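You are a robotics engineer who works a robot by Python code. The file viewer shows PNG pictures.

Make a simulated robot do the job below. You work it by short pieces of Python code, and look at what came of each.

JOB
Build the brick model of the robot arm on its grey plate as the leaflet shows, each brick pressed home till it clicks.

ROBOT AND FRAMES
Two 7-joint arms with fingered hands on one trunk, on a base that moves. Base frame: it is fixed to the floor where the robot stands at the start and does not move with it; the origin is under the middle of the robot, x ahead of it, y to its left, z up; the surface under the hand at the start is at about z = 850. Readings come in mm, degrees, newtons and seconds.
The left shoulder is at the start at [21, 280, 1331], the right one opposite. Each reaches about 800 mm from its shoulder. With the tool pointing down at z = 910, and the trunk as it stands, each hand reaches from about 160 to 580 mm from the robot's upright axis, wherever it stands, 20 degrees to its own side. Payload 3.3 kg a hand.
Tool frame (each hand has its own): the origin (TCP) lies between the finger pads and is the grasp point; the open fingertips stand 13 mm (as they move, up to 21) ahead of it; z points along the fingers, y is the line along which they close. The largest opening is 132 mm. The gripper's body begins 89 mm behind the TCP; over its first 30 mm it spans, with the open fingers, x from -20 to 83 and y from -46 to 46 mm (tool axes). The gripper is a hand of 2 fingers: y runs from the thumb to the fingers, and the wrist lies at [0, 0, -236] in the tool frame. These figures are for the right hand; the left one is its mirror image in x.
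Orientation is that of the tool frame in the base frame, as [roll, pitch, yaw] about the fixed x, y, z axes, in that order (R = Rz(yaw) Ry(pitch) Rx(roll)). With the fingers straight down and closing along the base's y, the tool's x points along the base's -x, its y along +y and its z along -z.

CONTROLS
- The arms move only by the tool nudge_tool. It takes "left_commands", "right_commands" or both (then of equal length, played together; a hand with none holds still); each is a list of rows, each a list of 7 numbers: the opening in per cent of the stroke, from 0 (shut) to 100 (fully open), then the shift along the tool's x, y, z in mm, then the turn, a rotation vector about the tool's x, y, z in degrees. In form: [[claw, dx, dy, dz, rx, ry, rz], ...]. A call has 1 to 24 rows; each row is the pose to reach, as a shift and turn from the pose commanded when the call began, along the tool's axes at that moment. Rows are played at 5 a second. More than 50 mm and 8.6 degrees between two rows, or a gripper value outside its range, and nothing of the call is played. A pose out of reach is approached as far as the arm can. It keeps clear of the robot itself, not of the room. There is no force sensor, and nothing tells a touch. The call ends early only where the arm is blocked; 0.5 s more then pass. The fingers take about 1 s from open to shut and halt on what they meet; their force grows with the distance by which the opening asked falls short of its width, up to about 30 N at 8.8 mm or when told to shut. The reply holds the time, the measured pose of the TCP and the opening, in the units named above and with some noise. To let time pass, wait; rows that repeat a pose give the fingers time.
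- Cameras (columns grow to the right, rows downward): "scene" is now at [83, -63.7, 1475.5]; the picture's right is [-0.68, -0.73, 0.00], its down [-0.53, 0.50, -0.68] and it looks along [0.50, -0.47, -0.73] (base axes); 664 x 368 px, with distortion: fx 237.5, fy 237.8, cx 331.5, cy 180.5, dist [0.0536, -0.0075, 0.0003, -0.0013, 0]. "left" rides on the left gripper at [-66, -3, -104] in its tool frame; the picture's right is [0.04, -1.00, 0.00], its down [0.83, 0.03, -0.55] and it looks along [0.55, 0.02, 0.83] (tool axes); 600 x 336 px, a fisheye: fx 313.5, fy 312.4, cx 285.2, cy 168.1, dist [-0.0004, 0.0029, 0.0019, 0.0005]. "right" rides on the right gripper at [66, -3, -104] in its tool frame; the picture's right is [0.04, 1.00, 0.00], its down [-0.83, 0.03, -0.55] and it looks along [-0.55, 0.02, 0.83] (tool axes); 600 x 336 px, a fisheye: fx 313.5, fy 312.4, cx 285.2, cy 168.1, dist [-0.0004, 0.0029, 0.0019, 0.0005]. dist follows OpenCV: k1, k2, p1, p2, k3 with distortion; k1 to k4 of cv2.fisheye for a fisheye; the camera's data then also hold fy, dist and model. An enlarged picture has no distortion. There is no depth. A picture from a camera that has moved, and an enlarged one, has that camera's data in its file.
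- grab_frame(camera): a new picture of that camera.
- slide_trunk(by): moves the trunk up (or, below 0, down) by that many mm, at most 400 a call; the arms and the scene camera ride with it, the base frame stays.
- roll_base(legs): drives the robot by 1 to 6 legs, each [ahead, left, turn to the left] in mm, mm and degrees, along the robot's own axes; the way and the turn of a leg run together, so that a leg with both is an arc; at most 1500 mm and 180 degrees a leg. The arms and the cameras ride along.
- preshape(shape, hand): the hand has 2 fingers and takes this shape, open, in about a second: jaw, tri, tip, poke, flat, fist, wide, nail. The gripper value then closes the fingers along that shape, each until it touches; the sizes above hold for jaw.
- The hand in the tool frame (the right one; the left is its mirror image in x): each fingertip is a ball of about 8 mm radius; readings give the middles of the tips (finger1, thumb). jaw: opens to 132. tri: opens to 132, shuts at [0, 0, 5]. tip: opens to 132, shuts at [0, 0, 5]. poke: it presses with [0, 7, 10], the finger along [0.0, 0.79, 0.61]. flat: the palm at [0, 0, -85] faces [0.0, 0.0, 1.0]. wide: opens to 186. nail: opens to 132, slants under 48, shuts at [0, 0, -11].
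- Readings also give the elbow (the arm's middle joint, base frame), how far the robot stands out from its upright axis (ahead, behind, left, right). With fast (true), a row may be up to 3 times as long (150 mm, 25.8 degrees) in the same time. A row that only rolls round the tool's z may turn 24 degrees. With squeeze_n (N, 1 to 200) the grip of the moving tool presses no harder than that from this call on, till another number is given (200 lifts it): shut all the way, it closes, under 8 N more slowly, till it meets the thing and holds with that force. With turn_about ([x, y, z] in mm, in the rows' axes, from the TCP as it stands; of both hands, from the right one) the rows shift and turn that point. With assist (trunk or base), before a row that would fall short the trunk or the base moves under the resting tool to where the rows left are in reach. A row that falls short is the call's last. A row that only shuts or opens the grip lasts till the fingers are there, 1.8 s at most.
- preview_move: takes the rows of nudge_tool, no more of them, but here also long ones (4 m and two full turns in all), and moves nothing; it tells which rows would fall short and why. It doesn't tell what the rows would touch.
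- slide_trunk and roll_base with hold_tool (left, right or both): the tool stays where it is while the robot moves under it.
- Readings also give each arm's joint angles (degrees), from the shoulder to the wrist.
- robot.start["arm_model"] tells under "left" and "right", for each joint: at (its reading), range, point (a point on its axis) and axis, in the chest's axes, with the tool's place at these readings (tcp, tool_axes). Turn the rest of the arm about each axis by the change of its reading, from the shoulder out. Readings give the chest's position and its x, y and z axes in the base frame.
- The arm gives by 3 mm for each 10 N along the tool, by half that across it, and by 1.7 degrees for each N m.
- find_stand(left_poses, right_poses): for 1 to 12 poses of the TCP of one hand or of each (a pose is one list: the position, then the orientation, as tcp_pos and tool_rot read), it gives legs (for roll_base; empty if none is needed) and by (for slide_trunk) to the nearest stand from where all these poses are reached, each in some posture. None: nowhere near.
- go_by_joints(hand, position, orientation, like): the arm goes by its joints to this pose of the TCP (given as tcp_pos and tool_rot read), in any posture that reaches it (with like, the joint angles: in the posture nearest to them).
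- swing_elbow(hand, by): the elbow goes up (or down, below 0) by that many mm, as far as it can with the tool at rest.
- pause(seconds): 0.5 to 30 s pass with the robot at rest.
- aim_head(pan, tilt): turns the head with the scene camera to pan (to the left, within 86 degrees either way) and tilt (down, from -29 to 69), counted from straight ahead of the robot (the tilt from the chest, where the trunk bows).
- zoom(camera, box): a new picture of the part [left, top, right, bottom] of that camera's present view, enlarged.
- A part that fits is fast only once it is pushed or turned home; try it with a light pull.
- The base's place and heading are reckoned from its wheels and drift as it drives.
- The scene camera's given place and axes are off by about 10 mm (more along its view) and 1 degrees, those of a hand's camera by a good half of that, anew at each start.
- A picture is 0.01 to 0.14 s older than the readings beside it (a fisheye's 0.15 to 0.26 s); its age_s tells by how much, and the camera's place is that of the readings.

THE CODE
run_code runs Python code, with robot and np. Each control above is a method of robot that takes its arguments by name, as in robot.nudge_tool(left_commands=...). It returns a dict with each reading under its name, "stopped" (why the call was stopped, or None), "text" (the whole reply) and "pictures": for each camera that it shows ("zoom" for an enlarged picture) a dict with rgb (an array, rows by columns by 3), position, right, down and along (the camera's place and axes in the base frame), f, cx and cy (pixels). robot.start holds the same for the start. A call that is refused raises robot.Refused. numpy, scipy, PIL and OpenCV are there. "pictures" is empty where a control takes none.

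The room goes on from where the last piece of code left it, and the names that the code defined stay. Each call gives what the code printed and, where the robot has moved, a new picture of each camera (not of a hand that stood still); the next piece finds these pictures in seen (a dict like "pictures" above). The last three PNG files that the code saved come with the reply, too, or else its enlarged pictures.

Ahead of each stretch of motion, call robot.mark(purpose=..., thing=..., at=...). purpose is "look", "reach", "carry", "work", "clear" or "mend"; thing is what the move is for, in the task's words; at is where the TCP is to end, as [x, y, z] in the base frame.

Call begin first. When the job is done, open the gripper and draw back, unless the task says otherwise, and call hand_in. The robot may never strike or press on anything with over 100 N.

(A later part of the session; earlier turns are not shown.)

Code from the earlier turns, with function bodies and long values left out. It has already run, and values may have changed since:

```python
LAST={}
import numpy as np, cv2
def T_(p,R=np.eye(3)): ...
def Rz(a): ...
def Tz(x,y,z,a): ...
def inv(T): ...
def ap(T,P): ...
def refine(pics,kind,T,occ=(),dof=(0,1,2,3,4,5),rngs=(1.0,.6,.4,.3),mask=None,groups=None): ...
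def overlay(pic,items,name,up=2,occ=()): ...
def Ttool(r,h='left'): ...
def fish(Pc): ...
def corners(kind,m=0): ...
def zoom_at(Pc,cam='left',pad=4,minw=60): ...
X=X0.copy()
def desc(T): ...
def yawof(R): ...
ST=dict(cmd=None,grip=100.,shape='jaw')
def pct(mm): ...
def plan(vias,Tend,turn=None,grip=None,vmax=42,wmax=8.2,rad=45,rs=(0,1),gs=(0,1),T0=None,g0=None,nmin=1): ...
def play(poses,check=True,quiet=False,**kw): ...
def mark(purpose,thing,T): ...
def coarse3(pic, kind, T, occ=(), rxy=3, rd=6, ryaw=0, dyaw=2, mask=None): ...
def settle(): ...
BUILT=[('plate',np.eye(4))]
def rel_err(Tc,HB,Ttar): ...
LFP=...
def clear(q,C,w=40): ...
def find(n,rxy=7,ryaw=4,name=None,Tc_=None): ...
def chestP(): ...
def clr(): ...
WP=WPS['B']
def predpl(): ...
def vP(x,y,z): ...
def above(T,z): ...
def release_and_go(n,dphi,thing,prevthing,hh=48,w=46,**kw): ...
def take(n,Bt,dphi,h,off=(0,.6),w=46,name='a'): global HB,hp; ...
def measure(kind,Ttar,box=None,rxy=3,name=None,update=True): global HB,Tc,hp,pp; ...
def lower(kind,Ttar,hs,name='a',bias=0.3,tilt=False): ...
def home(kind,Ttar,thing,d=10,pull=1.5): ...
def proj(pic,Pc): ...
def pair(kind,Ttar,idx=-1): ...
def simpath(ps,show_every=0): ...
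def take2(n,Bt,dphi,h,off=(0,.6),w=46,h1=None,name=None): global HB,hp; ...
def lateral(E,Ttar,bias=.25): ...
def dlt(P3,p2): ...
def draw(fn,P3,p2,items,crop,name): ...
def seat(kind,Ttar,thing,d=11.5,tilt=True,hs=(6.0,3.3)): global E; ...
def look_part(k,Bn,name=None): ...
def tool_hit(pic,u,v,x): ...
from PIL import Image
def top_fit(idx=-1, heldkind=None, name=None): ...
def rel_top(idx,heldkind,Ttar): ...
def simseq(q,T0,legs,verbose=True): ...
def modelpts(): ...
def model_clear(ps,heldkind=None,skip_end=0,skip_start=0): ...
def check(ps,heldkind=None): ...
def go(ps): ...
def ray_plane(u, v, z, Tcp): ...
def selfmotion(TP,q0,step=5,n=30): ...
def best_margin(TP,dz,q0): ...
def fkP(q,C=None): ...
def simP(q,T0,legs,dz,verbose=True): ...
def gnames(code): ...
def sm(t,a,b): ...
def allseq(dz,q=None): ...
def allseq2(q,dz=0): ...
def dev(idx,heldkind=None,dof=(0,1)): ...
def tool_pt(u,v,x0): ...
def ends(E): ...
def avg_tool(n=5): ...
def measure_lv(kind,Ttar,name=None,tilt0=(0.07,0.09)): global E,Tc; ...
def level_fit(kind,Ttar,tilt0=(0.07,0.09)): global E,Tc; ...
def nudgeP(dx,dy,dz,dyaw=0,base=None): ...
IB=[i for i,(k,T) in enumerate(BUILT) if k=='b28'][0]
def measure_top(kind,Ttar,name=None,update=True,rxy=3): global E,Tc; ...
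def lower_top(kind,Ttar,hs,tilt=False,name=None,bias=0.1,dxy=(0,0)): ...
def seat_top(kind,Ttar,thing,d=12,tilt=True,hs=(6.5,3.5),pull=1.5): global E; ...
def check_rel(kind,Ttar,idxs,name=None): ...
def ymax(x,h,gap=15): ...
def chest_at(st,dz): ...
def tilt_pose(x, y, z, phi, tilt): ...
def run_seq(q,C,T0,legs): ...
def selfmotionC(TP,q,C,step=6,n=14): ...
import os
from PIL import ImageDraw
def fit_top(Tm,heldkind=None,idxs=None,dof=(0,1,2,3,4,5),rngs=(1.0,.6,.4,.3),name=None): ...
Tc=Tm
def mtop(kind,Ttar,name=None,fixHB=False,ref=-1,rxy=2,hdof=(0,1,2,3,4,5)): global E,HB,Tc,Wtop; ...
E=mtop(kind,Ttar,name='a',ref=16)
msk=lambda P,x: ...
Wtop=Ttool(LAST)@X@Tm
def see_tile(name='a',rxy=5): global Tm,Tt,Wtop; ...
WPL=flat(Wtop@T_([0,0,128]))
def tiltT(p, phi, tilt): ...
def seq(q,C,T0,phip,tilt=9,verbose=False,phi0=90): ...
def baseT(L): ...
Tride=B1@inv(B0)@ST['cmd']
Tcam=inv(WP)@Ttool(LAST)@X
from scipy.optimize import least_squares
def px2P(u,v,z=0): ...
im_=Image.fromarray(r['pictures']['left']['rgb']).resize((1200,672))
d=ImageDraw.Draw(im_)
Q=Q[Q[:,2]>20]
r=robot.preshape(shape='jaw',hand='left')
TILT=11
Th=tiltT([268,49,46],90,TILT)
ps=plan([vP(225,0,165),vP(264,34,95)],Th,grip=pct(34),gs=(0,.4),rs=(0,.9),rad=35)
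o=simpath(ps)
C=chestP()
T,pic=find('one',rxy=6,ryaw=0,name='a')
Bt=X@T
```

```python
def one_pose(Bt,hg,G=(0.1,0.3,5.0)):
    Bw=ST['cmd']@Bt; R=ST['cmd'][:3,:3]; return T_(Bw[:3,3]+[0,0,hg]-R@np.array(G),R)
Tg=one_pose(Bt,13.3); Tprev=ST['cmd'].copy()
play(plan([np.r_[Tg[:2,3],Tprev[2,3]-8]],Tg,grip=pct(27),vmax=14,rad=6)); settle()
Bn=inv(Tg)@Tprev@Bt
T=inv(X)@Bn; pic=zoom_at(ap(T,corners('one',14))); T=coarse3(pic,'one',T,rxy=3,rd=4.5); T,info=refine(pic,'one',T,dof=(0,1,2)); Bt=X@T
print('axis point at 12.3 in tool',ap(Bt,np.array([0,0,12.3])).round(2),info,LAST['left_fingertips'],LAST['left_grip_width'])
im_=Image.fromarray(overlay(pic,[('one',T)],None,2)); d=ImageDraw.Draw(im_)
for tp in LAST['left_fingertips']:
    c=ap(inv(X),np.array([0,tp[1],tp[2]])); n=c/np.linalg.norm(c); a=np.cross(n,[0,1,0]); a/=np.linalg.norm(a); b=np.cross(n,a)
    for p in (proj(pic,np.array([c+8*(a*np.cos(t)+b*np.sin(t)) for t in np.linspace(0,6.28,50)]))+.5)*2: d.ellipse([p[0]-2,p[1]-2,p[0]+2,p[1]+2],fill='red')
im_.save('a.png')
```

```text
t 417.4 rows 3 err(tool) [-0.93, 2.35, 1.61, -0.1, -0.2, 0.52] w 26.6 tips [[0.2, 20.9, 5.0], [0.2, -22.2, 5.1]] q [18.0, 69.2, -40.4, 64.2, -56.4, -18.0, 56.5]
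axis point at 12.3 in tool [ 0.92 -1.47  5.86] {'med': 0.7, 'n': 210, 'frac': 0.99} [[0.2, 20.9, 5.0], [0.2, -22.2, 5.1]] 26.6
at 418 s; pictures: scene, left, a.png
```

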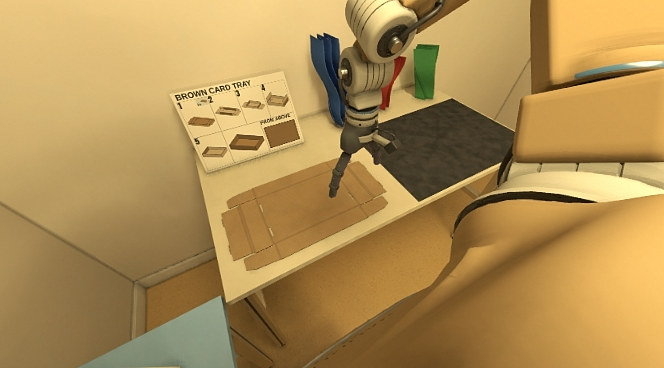

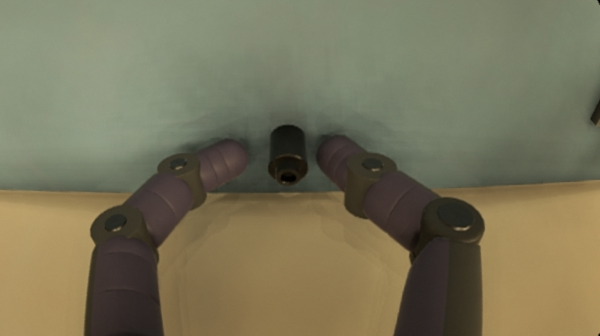

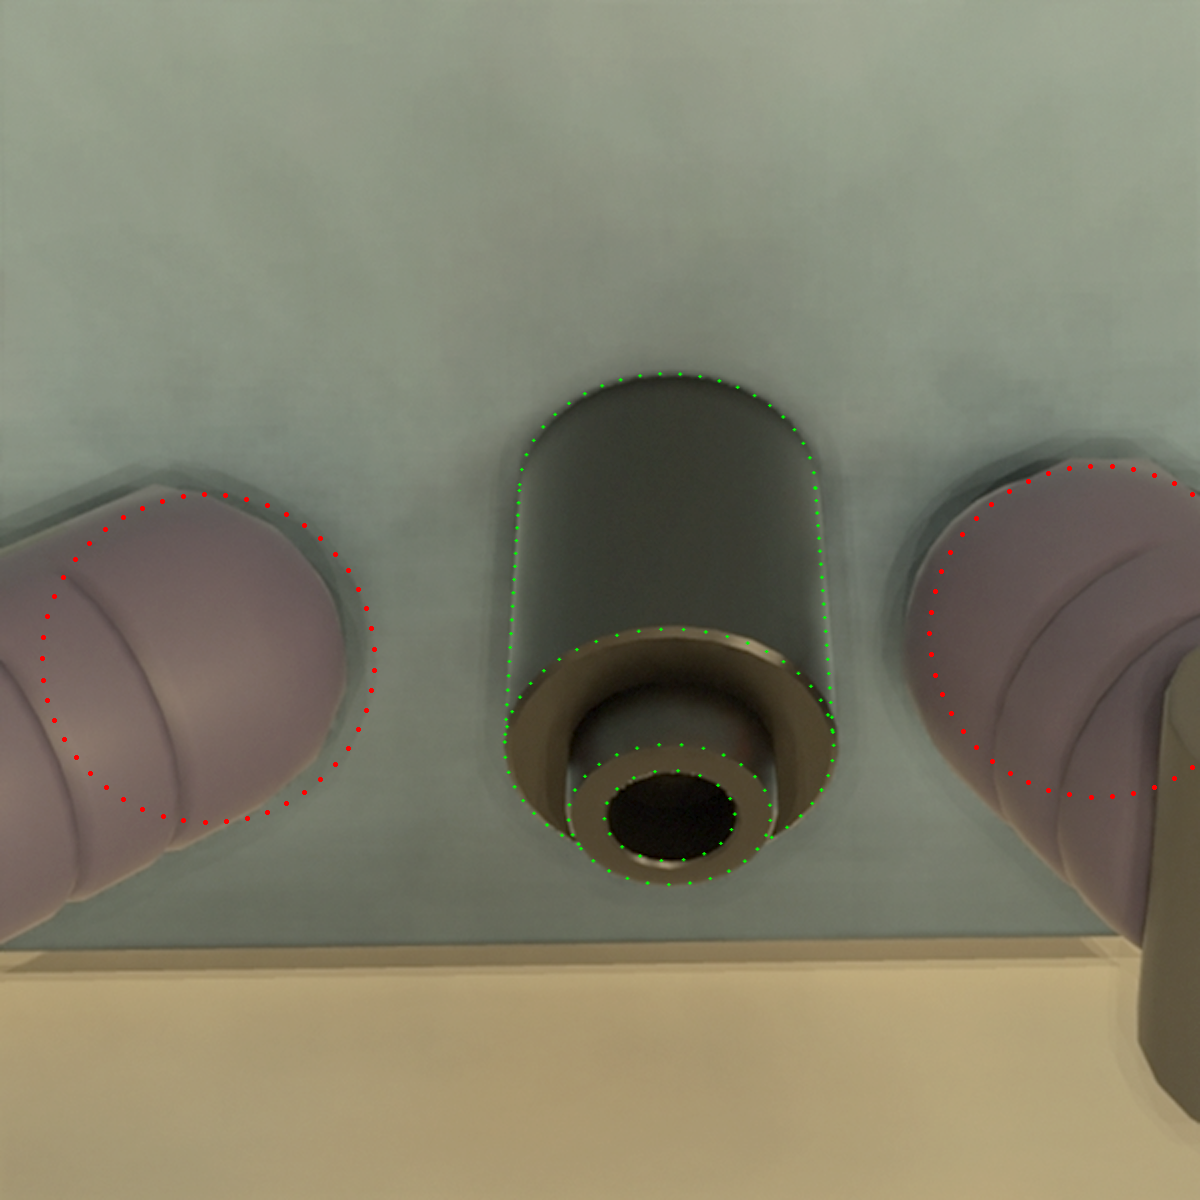

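```python
Tprev=ST['cmd'].copy(); Tg=Tprev@T_([0.45,-2.0,0.1])
play([(ST['grip'],Tg),(ST['grip'],Tg),(0,Tg)],check=False,squeeze_n=7); settle()
Bn=inv(Tg)@Tprev@Bt
def held1(Bn,name='a',occ=(),rxy=2.5,rd=3):
    T=inv(X)@Bn; pic=zoom_at(ap(T,corners('one',8))); T=coarse3(pic,'one',T,occ,rxy=rxy,rd=rd); T,info=refine(pic,'one',T,occ,dof=(0,1,2,3,4)); B=X@T
    up=(inv(WP)@Ttool(LAST)@B)[:3,2]
    print('axis point at 12.3 in tool',ap(B,np.array([0,0,12.3])).round(2),'lean in P (deg x,y)',np.degrees(up[:2]).round(1),info,LAST['left_fingertips'],LAST['left_grip_width'])
    if name: overlay(pic,[('one',T)],name,2)
    return B
HB=held1(Bn)
```

```text
t 419.7 rows 3 err(tool) [0.15, 1.29, 0.48, -0.12, -0.2, 0.62] w 12.8 tips [[-0.1, 14.0, 4.8], [0.9, -14.6, 3.8]] q [17.5, 69.6, -40.3, 64.6, -56.1, -17.7, 56.7]
axis point at 12.3 in tool [0.65 1.22 5.3 ] lean in P (deg x,y) [-0.   0.8] {'med': 0.58, 'n': 205, 'frac': 0.97} [[0.3, 14.1, 4.7], [0.9, -14.6, 3.8]] 12.7
at 420 s; pictures: scene, left, a.png
```

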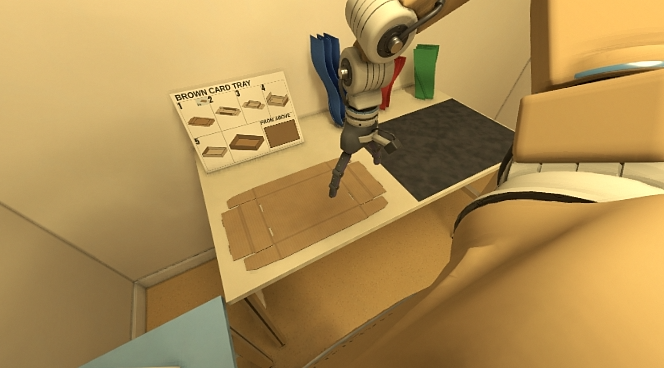

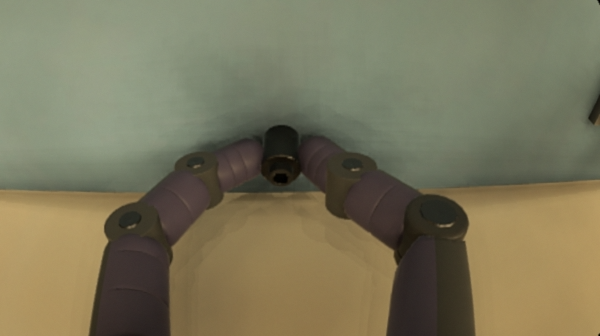

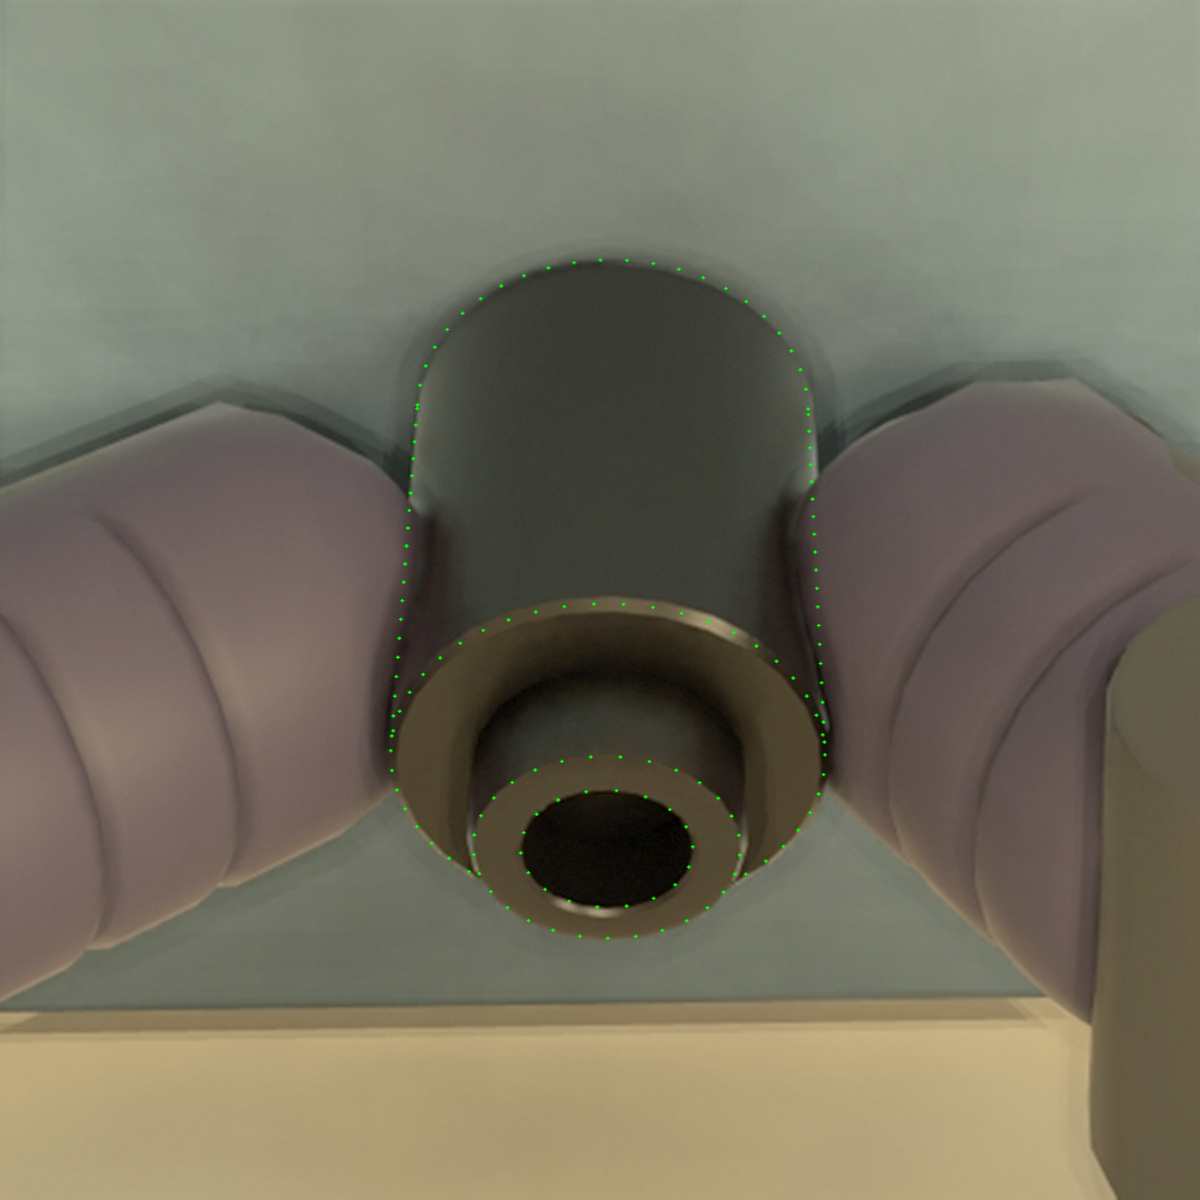

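```python
kind='one'; Ttar=Tz(56,-8,128,0)
# make the part frame's yaw meaningless: rotate so that it will be 0 at the seat
yawM=yawof((inv(WP)@WPL)[:3,:3]); dturn=45+yawM
Rend=Rz(dturn)@ST['cmd'][:3,:3]
yb=yawof((inv(WPL)[:3,:3]@Rend@HB[:3,:3])); HB=HB@Tz(0,0,0,-yb)
def one_hover(h): return T_((WPL@T_([0,0,h])@Ttar)[:3,3]-Rend@HB[:3,3],Rend)
Th=one_hover(16)
ps=plan([vP(266,46,75),vP(150,22,178),above(Th,190)],Th,rs=(.35,.95),rad=40,vmax=36)
check(ps,'one'); o=simpath(ps); C=chestP()
for (g,T),(q,e) in zip(ps,o): print(np.round((inv(WP)@T)[:3,3]).tolist(),q.round().astype(int).tolist(),clear(q,C,16))
```

```text
rows 11 end q [16, 121, -81, 118, -30, -5, 126] maxerr 0.0 | leaflet cam 32 |  wall hand 25 | every row is in reach
model clearance: f2 143, f2 139, f2 122, f2 97, f2 78, f2 70, f2b 55, f2b 40, f2b 25, f2b 9, f2b 2
[266.0, 50.0, 32.0] [18, 71, -39, 68, -59, -19, 60] leaflet fore 96, wall hand 25
[263.0, 47.0, 60.0] [16, 76, -38, 75, -62, -18, 65] leaflet fore 117, wall hand 28
[246.0, 42.0, 91.0] [11, 85, -37, 85, -60, -14, 72] leaflet wrist 121, wall hand 33
[220.0, 37.0, 116.0] [5, 96, -40, 95, -52, -8, 80] leaflet cam 107, wall hand 39
[194.0, 31.0, 139.0] [5, 104, -47, 102, -47, -5, 92] leaflet cam 88, wall hand 44
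[167.0, 25.0, 162.0] [7, 111, -54, 107, -43, -2, 100] leaflet cam 73, wall hand 50
[136.0, 15.0, 177.0] [10, 117, -61, 112, -39, -1, 107] leaflet cam 59, wall hand 59
[104.0, 1.0, 184.0] [13, 121, -69, 116, -35, -2, 112] leaflet cam 43, wall f1 68
[71.0, -14.0, 186.0] [16, 124, -77, 119, -32, -3, 117] leaflet cam 32, wall f1 77
[55.0, -22.0, 173.0] [17, 123, -81, 119, -30, -4, 122] leaflet cam 33, wall f1 80
[54.0, -22.0, 161.0] [16, 121, -81, 118, -30, -5, 126] leaflet cam 39, wall f1 77
at 420 s; pictures: scene
```

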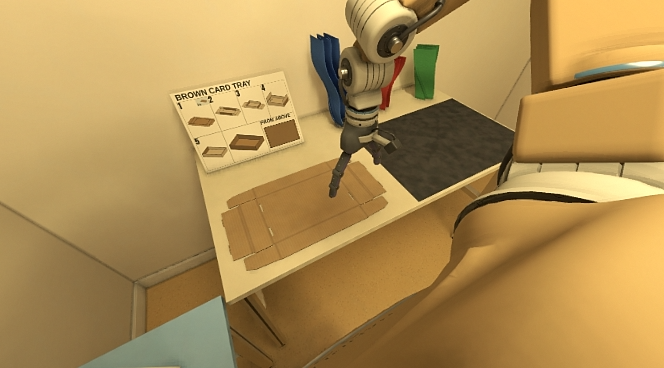

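```python
mark('carry','black round 1x1 brick',one_hover(3.5))
ps=plan([vP(266,46,75),vP(150,26,172),above(Th,176)],Th,rs=(.3,.9),rad=40,vmax=34)
o=simpath(ps); print([clear(q,C,16) for q,e in o][-5:])
play(ps,squeeze_n=15); r=robot.pause(seconds=0.8); LAST.update({k:v for k,v in r.items() if k!='pictures'}); clr()
HBn=held1(HB,name='a')
```

```text
['leaflet cam 65, wall f1 54', 'leaflet cam 51, wall f1 62', 'leaflet cam 39, wall f1 71', 'leaflet cam 37, wall f1 76', 'leaflet cam 39, wall f1 77']
t 423.1 rows 12 err(tool) [0.71, -1.12, 1.25, 0.27, -0.2, 0.13] w 11.2 tips [[0.5, 13.4, 5.1], [-1.0, -12.8, 4.0]] q [15.6, 120.8, -81.9, 116.8, -28.7, -3.6, 124.7]
leaflet cam 41, wall f1 77 elbow [  29. -117.  643.]
axis point at 12.3 in tool [1.86 1.64 6.61] lean in P (deg x,y) [-1.1  1.1] {'med': 0.67, 'n': 197, 'frac': 0.93} [[0.5, 13.4, 5.1], [-1.0, -12.8, 4.0]] 11.2
at 424 s; pictures: scene, left, a.png
```

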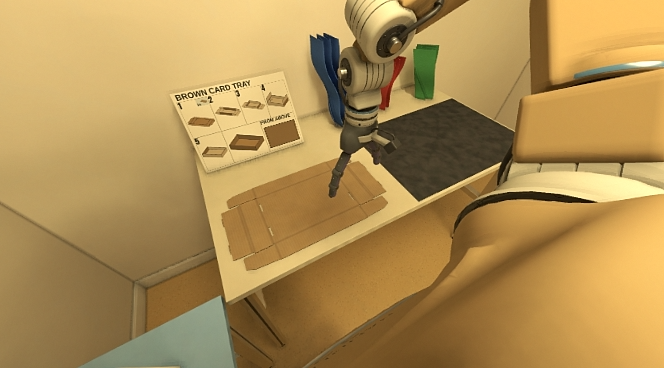

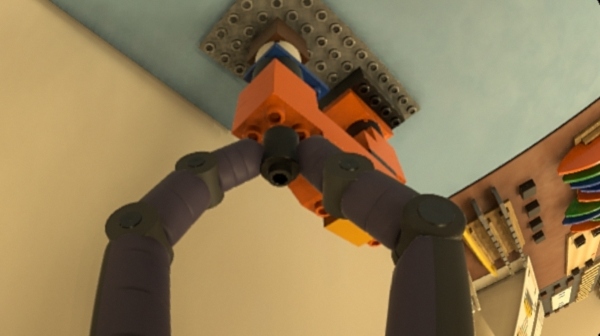

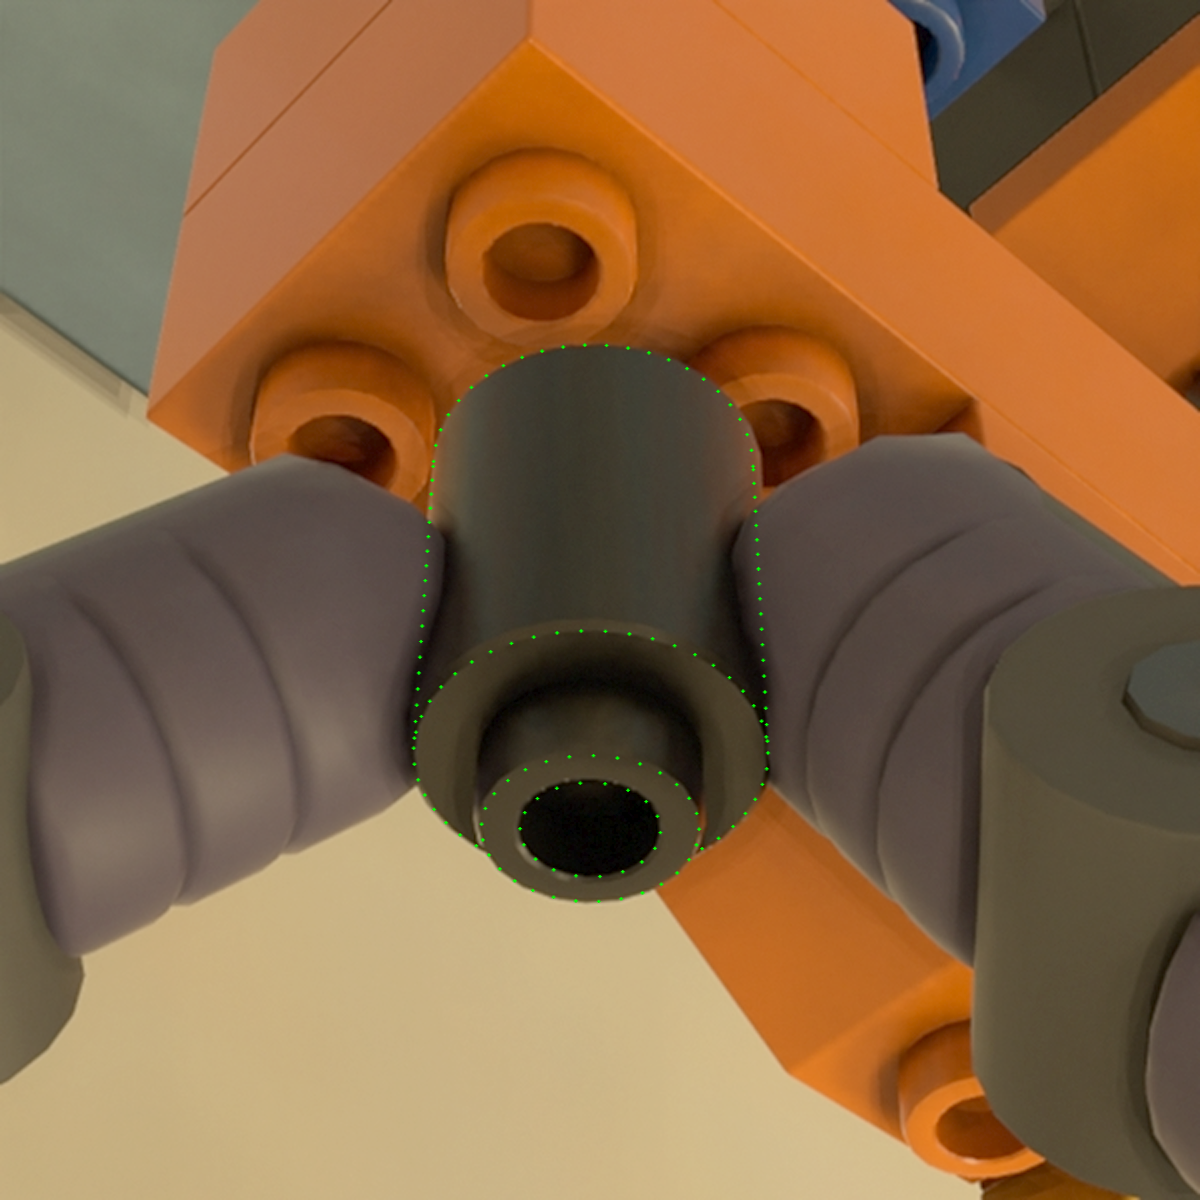

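```python
def fixdepth(B,x0=0.45):
    eye=X[:3,3]; p=ap(B,np.array([0,0,12.3])); d=(p-eye)/np.linalg.norm(p-eye); return T_(d*(x0-p[0])/d[0])@B
def m1(name='a',rxy=2,x0=0.45):
    global Tc,HB,E,Wtop
    T=inv(Ttool(LAST)@X)@Wtop
    k,T0=BUILT[IB]; occ=[('one',inv(X)@HB)]+[(k2,T_(T[:3,2]*-.15)@T@T2) for j,(k2,T2) in enumerate(BUILT) if j>IB]
    box=np.array([[x,y,z] for x in (20,68) for y in (-20,20) for z in (100,136)],float)
    pic=zoom_at(ap(T,box)); mk=lambda P,x:P[:,0]>10
    T=coarse3(pic,k,T@T0,occ,rxy=rxy,rd=4.5,mask=mk)@inv(T0)
    T,info=fit_top(T,'one',idxs=[14,15],rngs=(1.2,.8,.5,.4,.3))
    occ=[('one',inv(X)@HB)]+[(k2,T_(T[:3,2]*-.15)@T@T2) for j,(k2,T2) in enumerate(BUILT) if j>IB]
    T2,i2=refine(pic,k,T@T0,occ,dof=(0,1,2),mask=mk); print('near-end refit',desc(inv(T@T0)@T2),i2); Tc=T2@inv(T0)
    Wtop=Ttool(LAST)@X@Tc; print('top',desc(inv(WP)@Wtop@T_([0,0,128])),info)
    Th_=inv(X)@HB; hp=zoom_at(ap(Th_,corners('one',5))); Th_=coarse3(hp,'one',Th_,rxy=1.5,rd=1.5); Th_,i3=refine(hp,'one',Th_,dof=(0,1,2,3,4))
    Bf=X@Th_; HB=fixdepth(Bf,x0); print('held free',ap(Bf,np.array([0,0,12.3])).round(2),'fixed',ap(HB,np.array([0,0,12.3])).round(2),i3)
    for nm,B in (('free',Bf),('fixed',HB)):
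        E=rel_err(Tc,B,Ttar); p=E[:3,3]; u=E[:3,2]
        print('===',nm,'xyz',p.round(2),'away/side',np.round([(-p[0]+p[1])/2**.5,(p[0]+p[1])/2**.5],2),'lean away/side',np.degrees([(-u[0]+u[1])/2**.5,(u[0]+u[1])/2**.5]).round(1))
    if name: overlay(pic,[('one',Th_)]+[(k2,Tc@T2) for k2,T2 in BUILT[IB-1:]],name,2)
    return E
HB=fixdepth(HBn); Wtop=WPL.copy()
E=m1(rxy=5)
```

```text
near-end refit [-0.06, 0.15, -0.33, 0.0, 0.0, 0.0] {'med': 0.31, 'n': 436, 'frac': 0.88}
top [0.52, -12.6, 126.12, -0.18, 0.09, 1.35] {'med': 0.32, 'n': {14: (259, 0.99), 15: (549, 0.75)}}
held free [1.82 1.63 6.61] fixed [0.45 1.51 4.41] {'med': 0.64, 'n': 196, 'frac': 0.93}
=== free xyz [-4.55  0.54 15.55] away/side [ 3.6  -2.84] lean away/side [ 1.6 -0. ]
=== fixed xyz [-3.39 -0.78 17.46] away/side [ 1.84 -2.95] lean away/side [ 1.6 -0. ]
at 424 s; pictures: a.png
```

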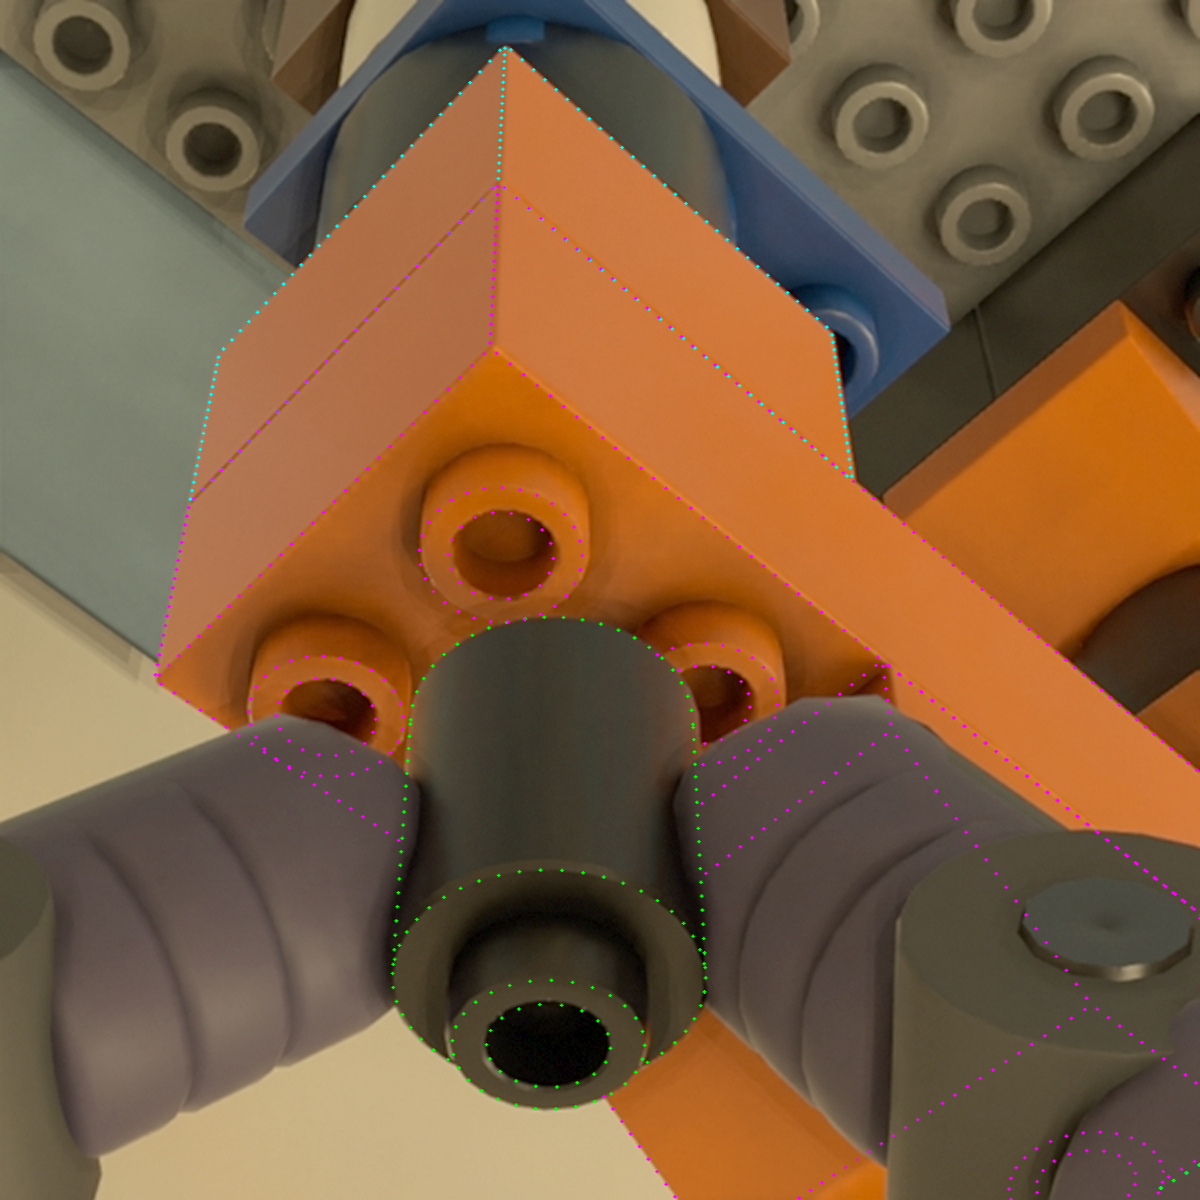

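```python
import json
fs=sorted([f for f in os.listdir('pics') if f.endswith('zoom.png')],key=lambda s:int(s.split('_')[0]))[-12:]
for f in fs:
    j=json.load(open('pics/'+f[:-3]+'json')); print(f,Image.open('pics/'+f).size,{k:(np.round(v,1).tolist() if not isinstance(v,str) else v) for k,v in j.items() if k in('f','cx','cy','position')})
src=open('vis.py').read(); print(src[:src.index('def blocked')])
```

```text
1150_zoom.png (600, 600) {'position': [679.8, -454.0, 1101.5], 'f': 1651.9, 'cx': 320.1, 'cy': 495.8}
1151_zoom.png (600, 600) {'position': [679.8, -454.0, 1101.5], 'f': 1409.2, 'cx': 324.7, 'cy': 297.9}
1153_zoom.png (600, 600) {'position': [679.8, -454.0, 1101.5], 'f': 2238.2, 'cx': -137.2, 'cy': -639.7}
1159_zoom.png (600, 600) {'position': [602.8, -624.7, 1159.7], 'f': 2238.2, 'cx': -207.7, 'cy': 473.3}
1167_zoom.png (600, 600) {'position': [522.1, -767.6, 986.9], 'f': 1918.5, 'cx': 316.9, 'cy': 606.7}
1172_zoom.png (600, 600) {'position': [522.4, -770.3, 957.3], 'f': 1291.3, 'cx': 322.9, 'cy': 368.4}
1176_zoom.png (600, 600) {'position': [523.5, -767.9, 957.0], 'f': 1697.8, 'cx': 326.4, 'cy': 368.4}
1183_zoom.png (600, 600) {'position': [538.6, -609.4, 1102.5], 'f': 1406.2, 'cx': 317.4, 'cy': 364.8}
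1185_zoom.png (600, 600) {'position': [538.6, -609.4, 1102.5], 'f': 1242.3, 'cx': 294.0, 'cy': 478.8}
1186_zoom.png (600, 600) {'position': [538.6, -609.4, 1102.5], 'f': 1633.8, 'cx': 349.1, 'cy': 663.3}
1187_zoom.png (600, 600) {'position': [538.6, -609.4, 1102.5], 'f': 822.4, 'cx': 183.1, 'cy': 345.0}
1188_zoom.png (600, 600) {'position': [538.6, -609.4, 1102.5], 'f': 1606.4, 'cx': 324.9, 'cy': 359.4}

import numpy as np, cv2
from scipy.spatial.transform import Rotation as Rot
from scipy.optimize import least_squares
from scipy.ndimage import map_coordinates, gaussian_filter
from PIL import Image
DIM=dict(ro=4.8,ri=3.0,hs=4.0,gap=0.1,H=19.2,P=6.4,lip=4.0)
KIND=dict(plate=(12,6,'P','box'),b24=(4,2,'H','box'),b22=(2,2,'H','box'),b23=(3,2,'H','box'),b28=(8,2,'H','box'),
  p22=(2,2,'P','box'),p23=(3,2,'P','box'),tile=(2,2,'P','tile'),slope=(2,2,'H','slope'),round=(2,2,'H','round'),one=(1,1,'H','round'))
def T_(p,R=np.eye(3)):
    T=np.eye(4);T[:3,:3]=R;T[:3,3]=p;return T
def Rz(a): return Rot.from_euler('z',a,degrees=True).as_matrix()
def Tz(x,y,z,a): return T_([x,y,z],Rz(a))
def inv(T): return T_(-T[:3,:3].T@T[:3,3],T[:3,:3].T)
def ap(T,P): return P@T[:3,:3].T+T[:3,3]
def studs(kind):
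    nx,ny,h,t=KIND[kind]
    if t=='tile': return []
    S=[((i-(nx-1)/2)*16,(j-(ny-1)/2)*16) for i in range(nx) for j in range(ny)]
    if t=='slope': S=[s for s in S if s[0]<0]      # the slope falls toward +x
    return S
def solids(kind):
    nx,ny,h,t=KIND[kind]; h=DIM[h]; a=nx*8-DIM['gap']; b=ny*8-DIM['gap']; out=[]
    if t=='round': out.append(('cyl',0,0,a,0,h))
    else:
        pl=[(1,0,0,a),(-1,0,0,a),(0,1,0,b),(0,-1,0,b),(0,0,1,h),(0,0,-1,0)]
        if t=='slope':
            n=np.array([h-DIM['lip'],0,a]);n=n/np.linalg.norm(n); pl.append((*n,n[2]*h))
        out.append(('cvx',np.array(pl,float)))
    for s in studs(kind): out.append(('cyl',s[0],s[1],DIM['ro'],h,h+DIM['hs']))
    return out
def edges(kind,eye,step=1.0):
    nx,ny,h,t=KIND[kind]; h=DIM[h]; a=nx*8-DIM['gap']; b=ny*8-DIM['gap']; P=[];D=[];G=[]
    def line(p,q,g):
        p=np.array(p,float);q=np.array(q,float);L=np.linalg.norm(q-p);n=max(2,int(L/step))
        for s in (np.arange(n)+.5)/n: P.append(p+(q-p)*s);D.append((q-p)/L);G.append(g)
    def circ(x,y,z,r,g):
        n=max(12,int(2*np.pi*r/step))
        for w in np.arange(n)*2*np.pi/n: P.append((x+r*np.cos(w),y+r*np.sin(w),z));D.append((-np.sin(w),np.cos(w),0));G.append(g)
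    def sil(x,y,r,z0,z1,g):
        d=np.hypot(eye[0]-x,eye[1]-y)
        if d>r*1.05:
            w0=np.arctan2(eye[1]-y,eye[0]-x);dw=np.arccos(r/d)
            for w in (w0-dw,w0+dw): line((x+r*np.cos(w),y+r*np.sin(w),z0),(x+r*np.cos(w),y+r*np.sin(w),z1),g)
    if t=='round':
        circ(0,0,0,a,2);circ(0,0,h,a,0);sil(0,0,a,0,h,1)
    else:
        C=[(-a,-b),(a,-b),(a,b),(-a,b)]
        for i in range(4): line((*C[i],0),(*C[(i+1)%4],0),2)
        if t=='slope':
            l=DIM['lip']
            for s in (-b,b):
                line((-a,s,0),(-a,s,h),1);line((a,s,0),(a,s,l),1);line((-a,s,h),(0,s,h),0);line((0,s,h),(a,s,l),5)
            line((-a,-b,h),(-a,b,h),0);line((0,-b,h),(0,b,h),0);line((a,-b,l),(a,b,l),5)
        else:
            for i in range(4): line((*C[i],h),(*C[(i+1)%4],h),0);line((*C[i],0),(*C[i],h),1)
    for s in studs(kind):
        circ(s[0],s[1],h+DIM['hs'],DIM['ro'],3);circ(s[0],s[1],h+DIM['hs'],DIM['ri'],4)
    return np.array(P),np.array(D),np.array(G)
at 424 s; pictures: none, as the robot has not moved
```

```python
def loadz(n):
    j=json.load(open('pics/%d_zoom.json'%n)); j['rgb']=np.array(Image.open('pics/%d_zoom.png'%n).convert('RGB')); return j
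Rt=Bn[:3,:3]   # upright on the table, in the tool frame
def clean(T):
    eye=inv(T)[:3,3]; e=eye[:2]/np.linalg.norm(eye[:2])
    def mk(P,x):
        a=P[:,:2]@e; r=np.linalg.norm(P[:,:2],axis=1)
        return ((P[:,2]<.01)&(a>1.0))|((P[:,2]>23)&(r>4)&(a<-2.5))|((P[:,2]>23)&(r<4))|((P[:,2]>19.1)&(P[:,2]<19.3)&(a<-2))
    return mk
ims=[]
for n,B in [(1172,Bt),(1176,T_([0.65,1.22,5.3])@T_([0,0,0],Rt)@T_([0,0,-12.3])),(1183,T_([1.0,1.55,5.3])@T_([0,0,0],Rt)@T_([0,0,-12.3])),(1188,T_([1.0,1.55,5.3])@T_([0,0,0],Rt)@T_([0,0,-12.3]))]:
    p=loadz(n); T=inv(X)@B
    for dof in [(0,1,2),(0,1,2,3,4)]:
        T2,i2=refine(p,'one',T,dof=dof,mask=clean(T),rngs=(.5,.3,.2,.15)); B2=X@T2
        print(n,dof,ap(B2,np.array([0,0,12.3])).round(2),'tilt',np.round(np.degrees((Rt.T@B2[:3,2])[:2]),2),i2)
    ims.append(overlay(p,[('one',T2)],None,1.5))
Image.fromarray(np.hstack(ims[1:3])).save('a.png')
```

```text
1172 (0, 1, 2) [ 1.   -1.58  5.97] tilt [-0.  0.] {'med': 0.26, 'n': 85, 'frac': 0.98}
1172 (0, 1, 2, 3, 4) [ 1.37 -1.57  6.58] tilt [0.12 0.87] {'med': 0.16, 'n': 85, 'frac': 0.98}
1176 (0, 1, 2) [0.43 1.19 4.89] tilt [-0.  0.] {'med': 0.52, 'n': 83, 'frac': 0.99}
1176 (0, 1, 2, 3, 4) [0.71 1.22 5.39] tilt [-0.1   0.91] {'med': 0.27, 'n': 83, 'frac': 0.99}
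1183 (0, 1, 2) [1.08 1.53 5.4 ] tilt [-0.  0.] {'med': 0.26, 'n': 84, 'frac': 1.0}
1183 (0, 1, 2, 3, 4) [1.29 1.53 5.75] tilt [0.17 0.48] {'med': 0.19, 'n': 84, 'frac': 1.0}
1188 (0, 1, 2) [1.11 1.55 5.5 ] tilt [-0.  0.] {'med': 0.24, 'n': 83, 'frac': 0.99}
1188 (0, 1, 2, 3, 4) [1.3  1.55 5.82] tilt [0.22 0.44] {'med': 0.21, 'n': 84, 'frac': 1.0}
at 424 s; pictures: a.png
```

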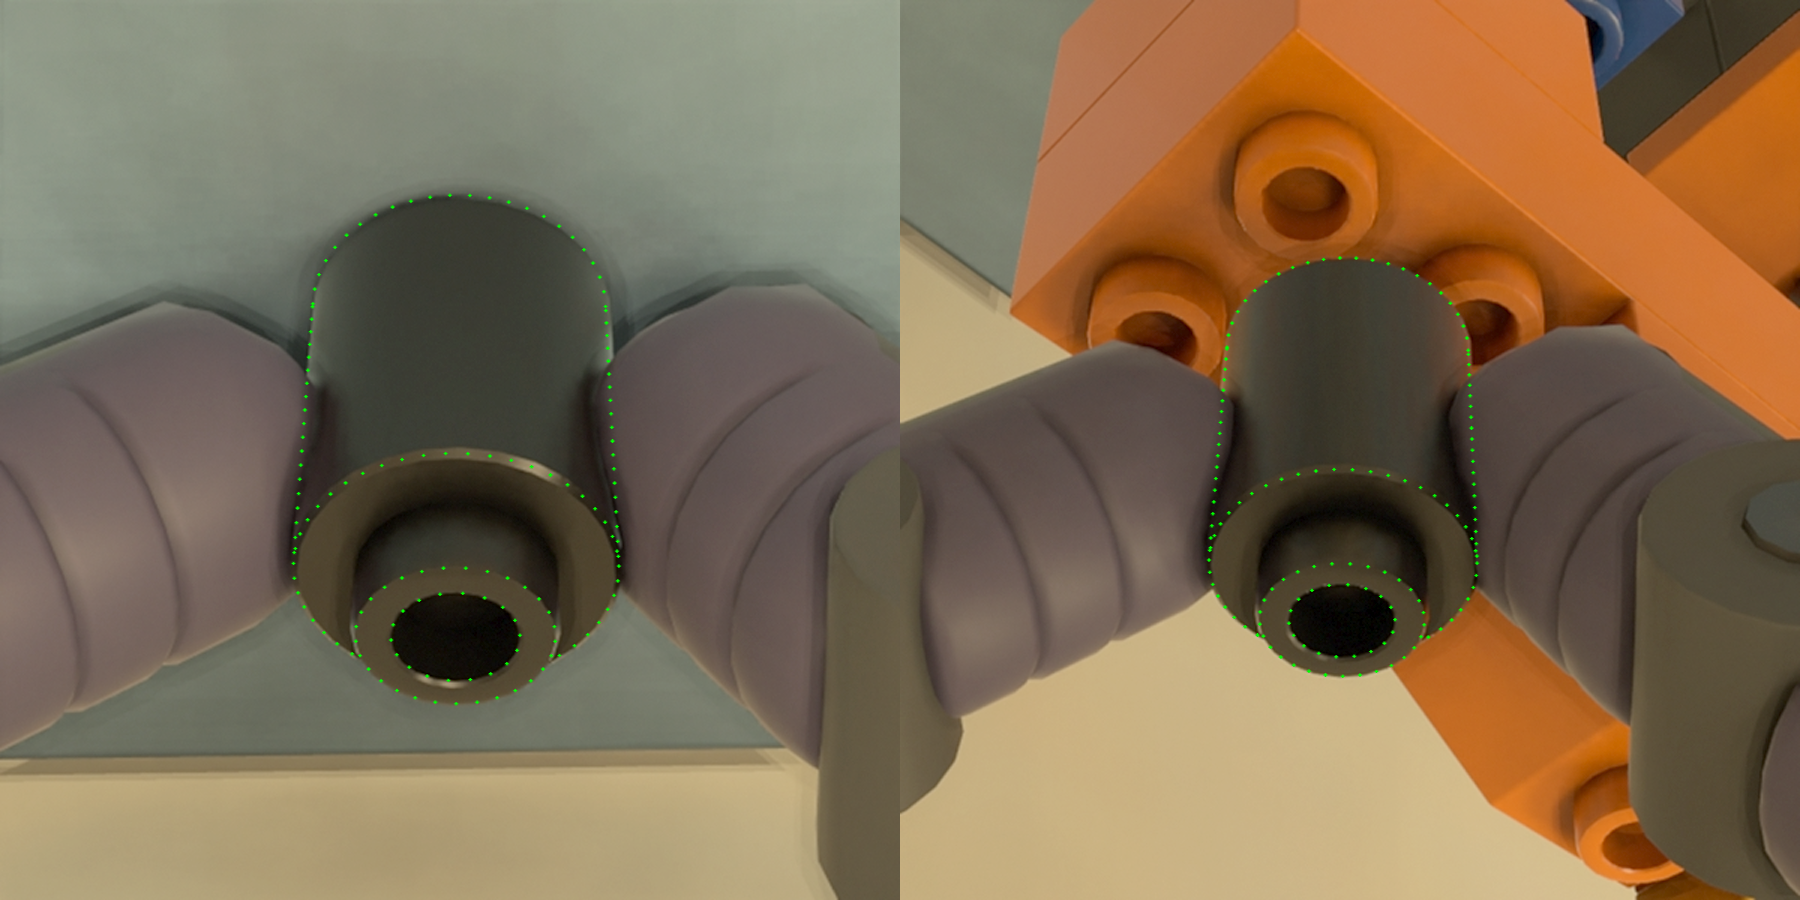

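```python
def m1(name='a',rxy=2,x0=0.8):
    global Tc,HB,E,Wtop
    T=inv(Ttool(LAST)@X)@Wtop
    k,T0=BUILT[IB]; occ=[('one',inv(X)@HB)]+[(k2,T_(T[:3,2]*-.15)@T@T2) for j,(k2,T2) in enumerate(BUILT) if j>IB]
    box=np.array([[x,y,z] for x in (20,68) for y in (-20,20) for z in (100,136)],float)
    pic=zoom_at(ap(T,box)); mk=lambda P,x:P[:,0]>10
    T=coarse3(pic,k,T@T0,occ,rxy=rxy,rd=3,mask=mk)@inv(T0)
    T,info=fit_top(T,'one',idxs=[14,15],rngs=(1.2,.8,.5,.4,.3)); Tc=T
    occ=[('one',inv(X)@HB)]+[(k2,T_(T[:3,2]*-.15)@T@T2) for j,(k2,T2) in enumerate(BUILT) if j>IB]
    T2,i2=refine(pic,k,T@T0,occ,dof=(0,1,2),mask=mk); print('near-end refit',desc(inv(T@T0)@T2)[:3],i2)
    Wtop=Ttool(LAST)@X@Tc; print('top',desc(inv(WP)@Wtop@T_([0,0,128])),info)
    Th_=inv(X)@HB; hp=zoom_at(ap(Th_,corners('one',5))); Th_=coarse3(hp,'one',Th_,rxy=1.5,rd=1.5,mask=clean(Th_))
    Th_,i3=refine(hp,'one',Th_,dof=(0,1,2),mask=clean(Th_),rngs=(.6,.3,.2,.15)); T5,i5=refine(hp,'one',Th_,dof=(0,1,2,3,4),mask=clean(Th_),rngs=(.6,.3,.2,.15))
    Bf=X@Th_; HB=fixdepth(Bf,x0); print('held',ap(Bf,np.array([0,0,12.3])).round(2),i3,'5dof',ap(X@T5,np.array([0,0,12.3])).round(2),i5)
    for nm,B in (('5dof',X@T5),('3dof',Bf),('fixed',HB)):
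        E=rel_err(Tc,B,Ttar); p=E[:3,3]; u=E[:3,2]
        print('===',nm,'h %.2f'%p[2],'away/side',np.round([(-p[0]+p[1])/2**.5,(p[0]+p[1])/2**.5],2),'lean away/side',np.degrees([(-u[0]+u[1])/2**.5,(u[0]+u[1])/2**.5]).round(1))
    if name: overlay(pic,[('one',Th_)]+[(k2,Tc@T2) for k2,T2 in BUILT[IB-1:]],name,2)
    return E
HB=fixdepth(T_([1.1,1.55,5.45],Rt)@T_([0,0,-12.3]),0.8)
yb=yawof((inv(Tc)@inv(X)@HB)[:3,:3]); HB=HB@Tz(0,0,0,-yb)
E=m1(name=None)
def go1(hs,away=0,side=0):
    d=np.array([-away+side,away+side,0])/2**.5; Bn_=inv(Tc)@inv(X)@HB; R=WPL[:3,:3]
    play([(ST['grip'],T_(R@(Ttar[:3,3]+d+[0,0,h]-Bn_[:3,3]))@ST['cmd']) for h in hs],check=False); settle()
go1([11,7])
E=m1()
```

```text
near-end refit [-0.04, 0.09, -0.23] {'med': 0.32, 'n': 435, 'frac': 0.88}
top [0.59, -12.73, 126.42, -0.18, 0.09, 1.36] {'med': 0.3, 'n': {14: (259, 0.99), 15: (550, 0.75)}}
held [1.09 1.54 5.47] {'med': 0.28, 'n': 86, 'frac': 0.99} 5dof [1.26 1.54 5.75] {'med': 0.22, 'n': 87, 'frac': 1.0}
=== 5dof h 15.99 away/side [ 3.26 -2.98] lean away/side [0.5 0.4]
=== 3dof h 16.23 away/side [ 3.14 -2.92] lean away/side [0.  0.2]
=== fixed h 16.64 away/side [ 2.76 -2.94] lean away/side [0.  0.2]
t 424.6 rows 2 err(tool) [-0.47, -0.84, 1.39, 0.37, -0.3, 0.13] w 11.2 tips [[0.5, 13.4, 5.1], [-1.0, -12.8, 4.0]] q [15.3, 118.6, -81.5, 115.8, -29.0, -4.7, 125.1]
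near-end refit [0.01, -0.02, 0.12] {'med': 0.27, 'n': 236, 'frac': 0.57}
top [1.37, -12.88, 127.82, 0.09, -0.17, 1.2] {'med': 0.31, 'n': {14: (258, 0.99), 15: (320, 0.49)}}
held [0.92 1.5  5.19] {'med': 0.25, 'n': 87, 'frac': 1.0} 5dof [1.05 1.49 5.4 ] {'med': 0.25, 'n': 87, 'frac': 1.0}
=== 5dof h 5.08 away/side [-0.56 -0.45] lean away/side [0.3 0.8]
=== 3dof h 5.26 away/side [-0.68 -0.39] lean away/side [0.  0.6]
=== fixed h 5.42 away/side [-0.82 -0.39] lean away/side [0.  0.6]
at 425 s; pictures: scene, left, a.png
```

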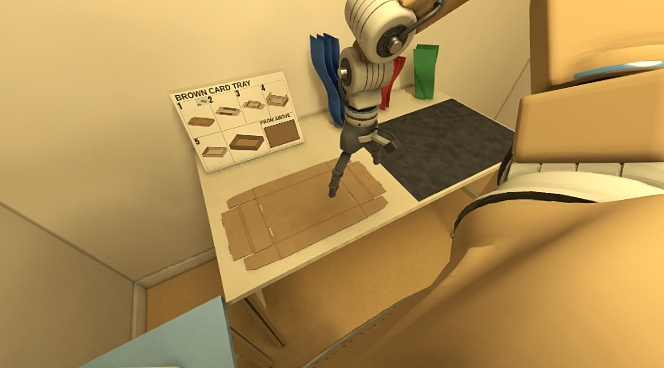

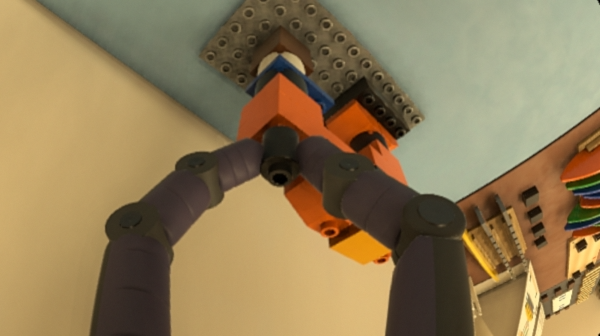

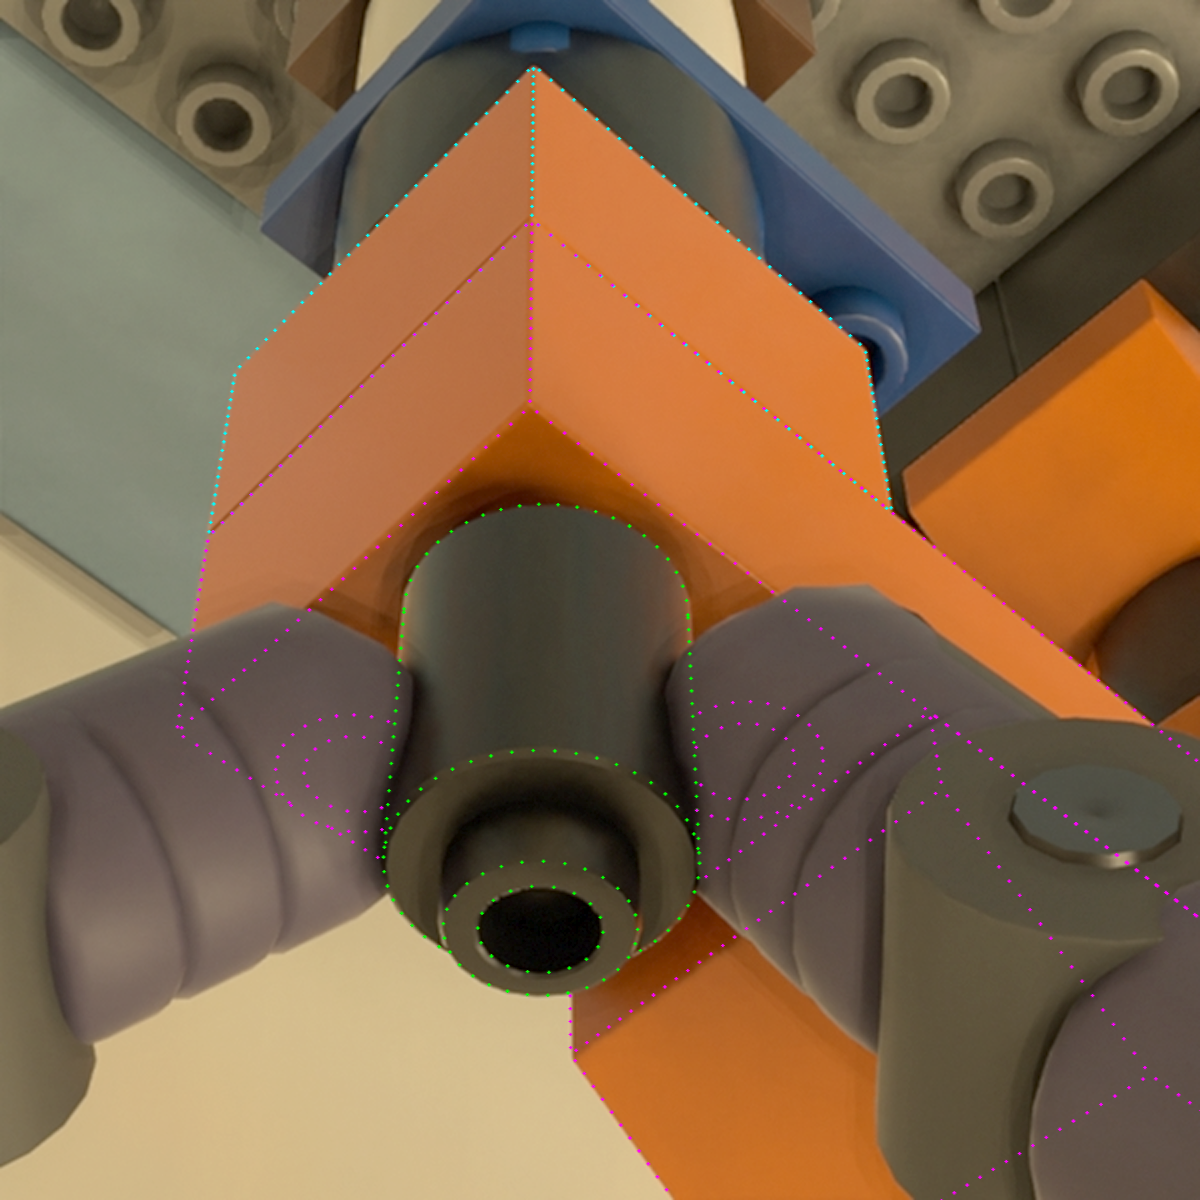

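```python
go1([5.4,3.0])
E=m1()
```

```text
t 426.1 rows 2 err(tool) [-0.35, 1.0, 1.09, 0.35, -0.3, 0.23] w 11.2 tips [[0.5, 13.4, 5.1], [-1.0, -12.8, 4.0]] q [15.3, 118.1, -81.5, 115.3, -29.0, -4.8, 125.1]
near-end refit [-0.07, 0.16, -0.26] {'med': 0.27, 'n': 240, 'frac': 0.62}
top [1.73, -11.66, 128.04, 0.15, -0.17, 1.12] {'med': 0.3, 'n': {14: (257, 0.98), 15: (308, 0.47)}}
held [1.06 1.48 5.31] {'med': 0.31, 'n': 87, 'frac': 1.0} 5dof [1.01 1.47 5.22] {'med': 0.3, 'n': 87, 'frac': 1.0}
=== 5dof h 2.74 away/side [0.   0.81] lean away/side [-0.   0.7]
=== 3dof h 2.66 away/side [0.04 0.84] lean away/side [0.1 0.6]
=== fixed h 3.02 away/side [-0.29  0.82] lean away/side [0.1 0.6]
at 427 s; pictures: scene, a.png
```

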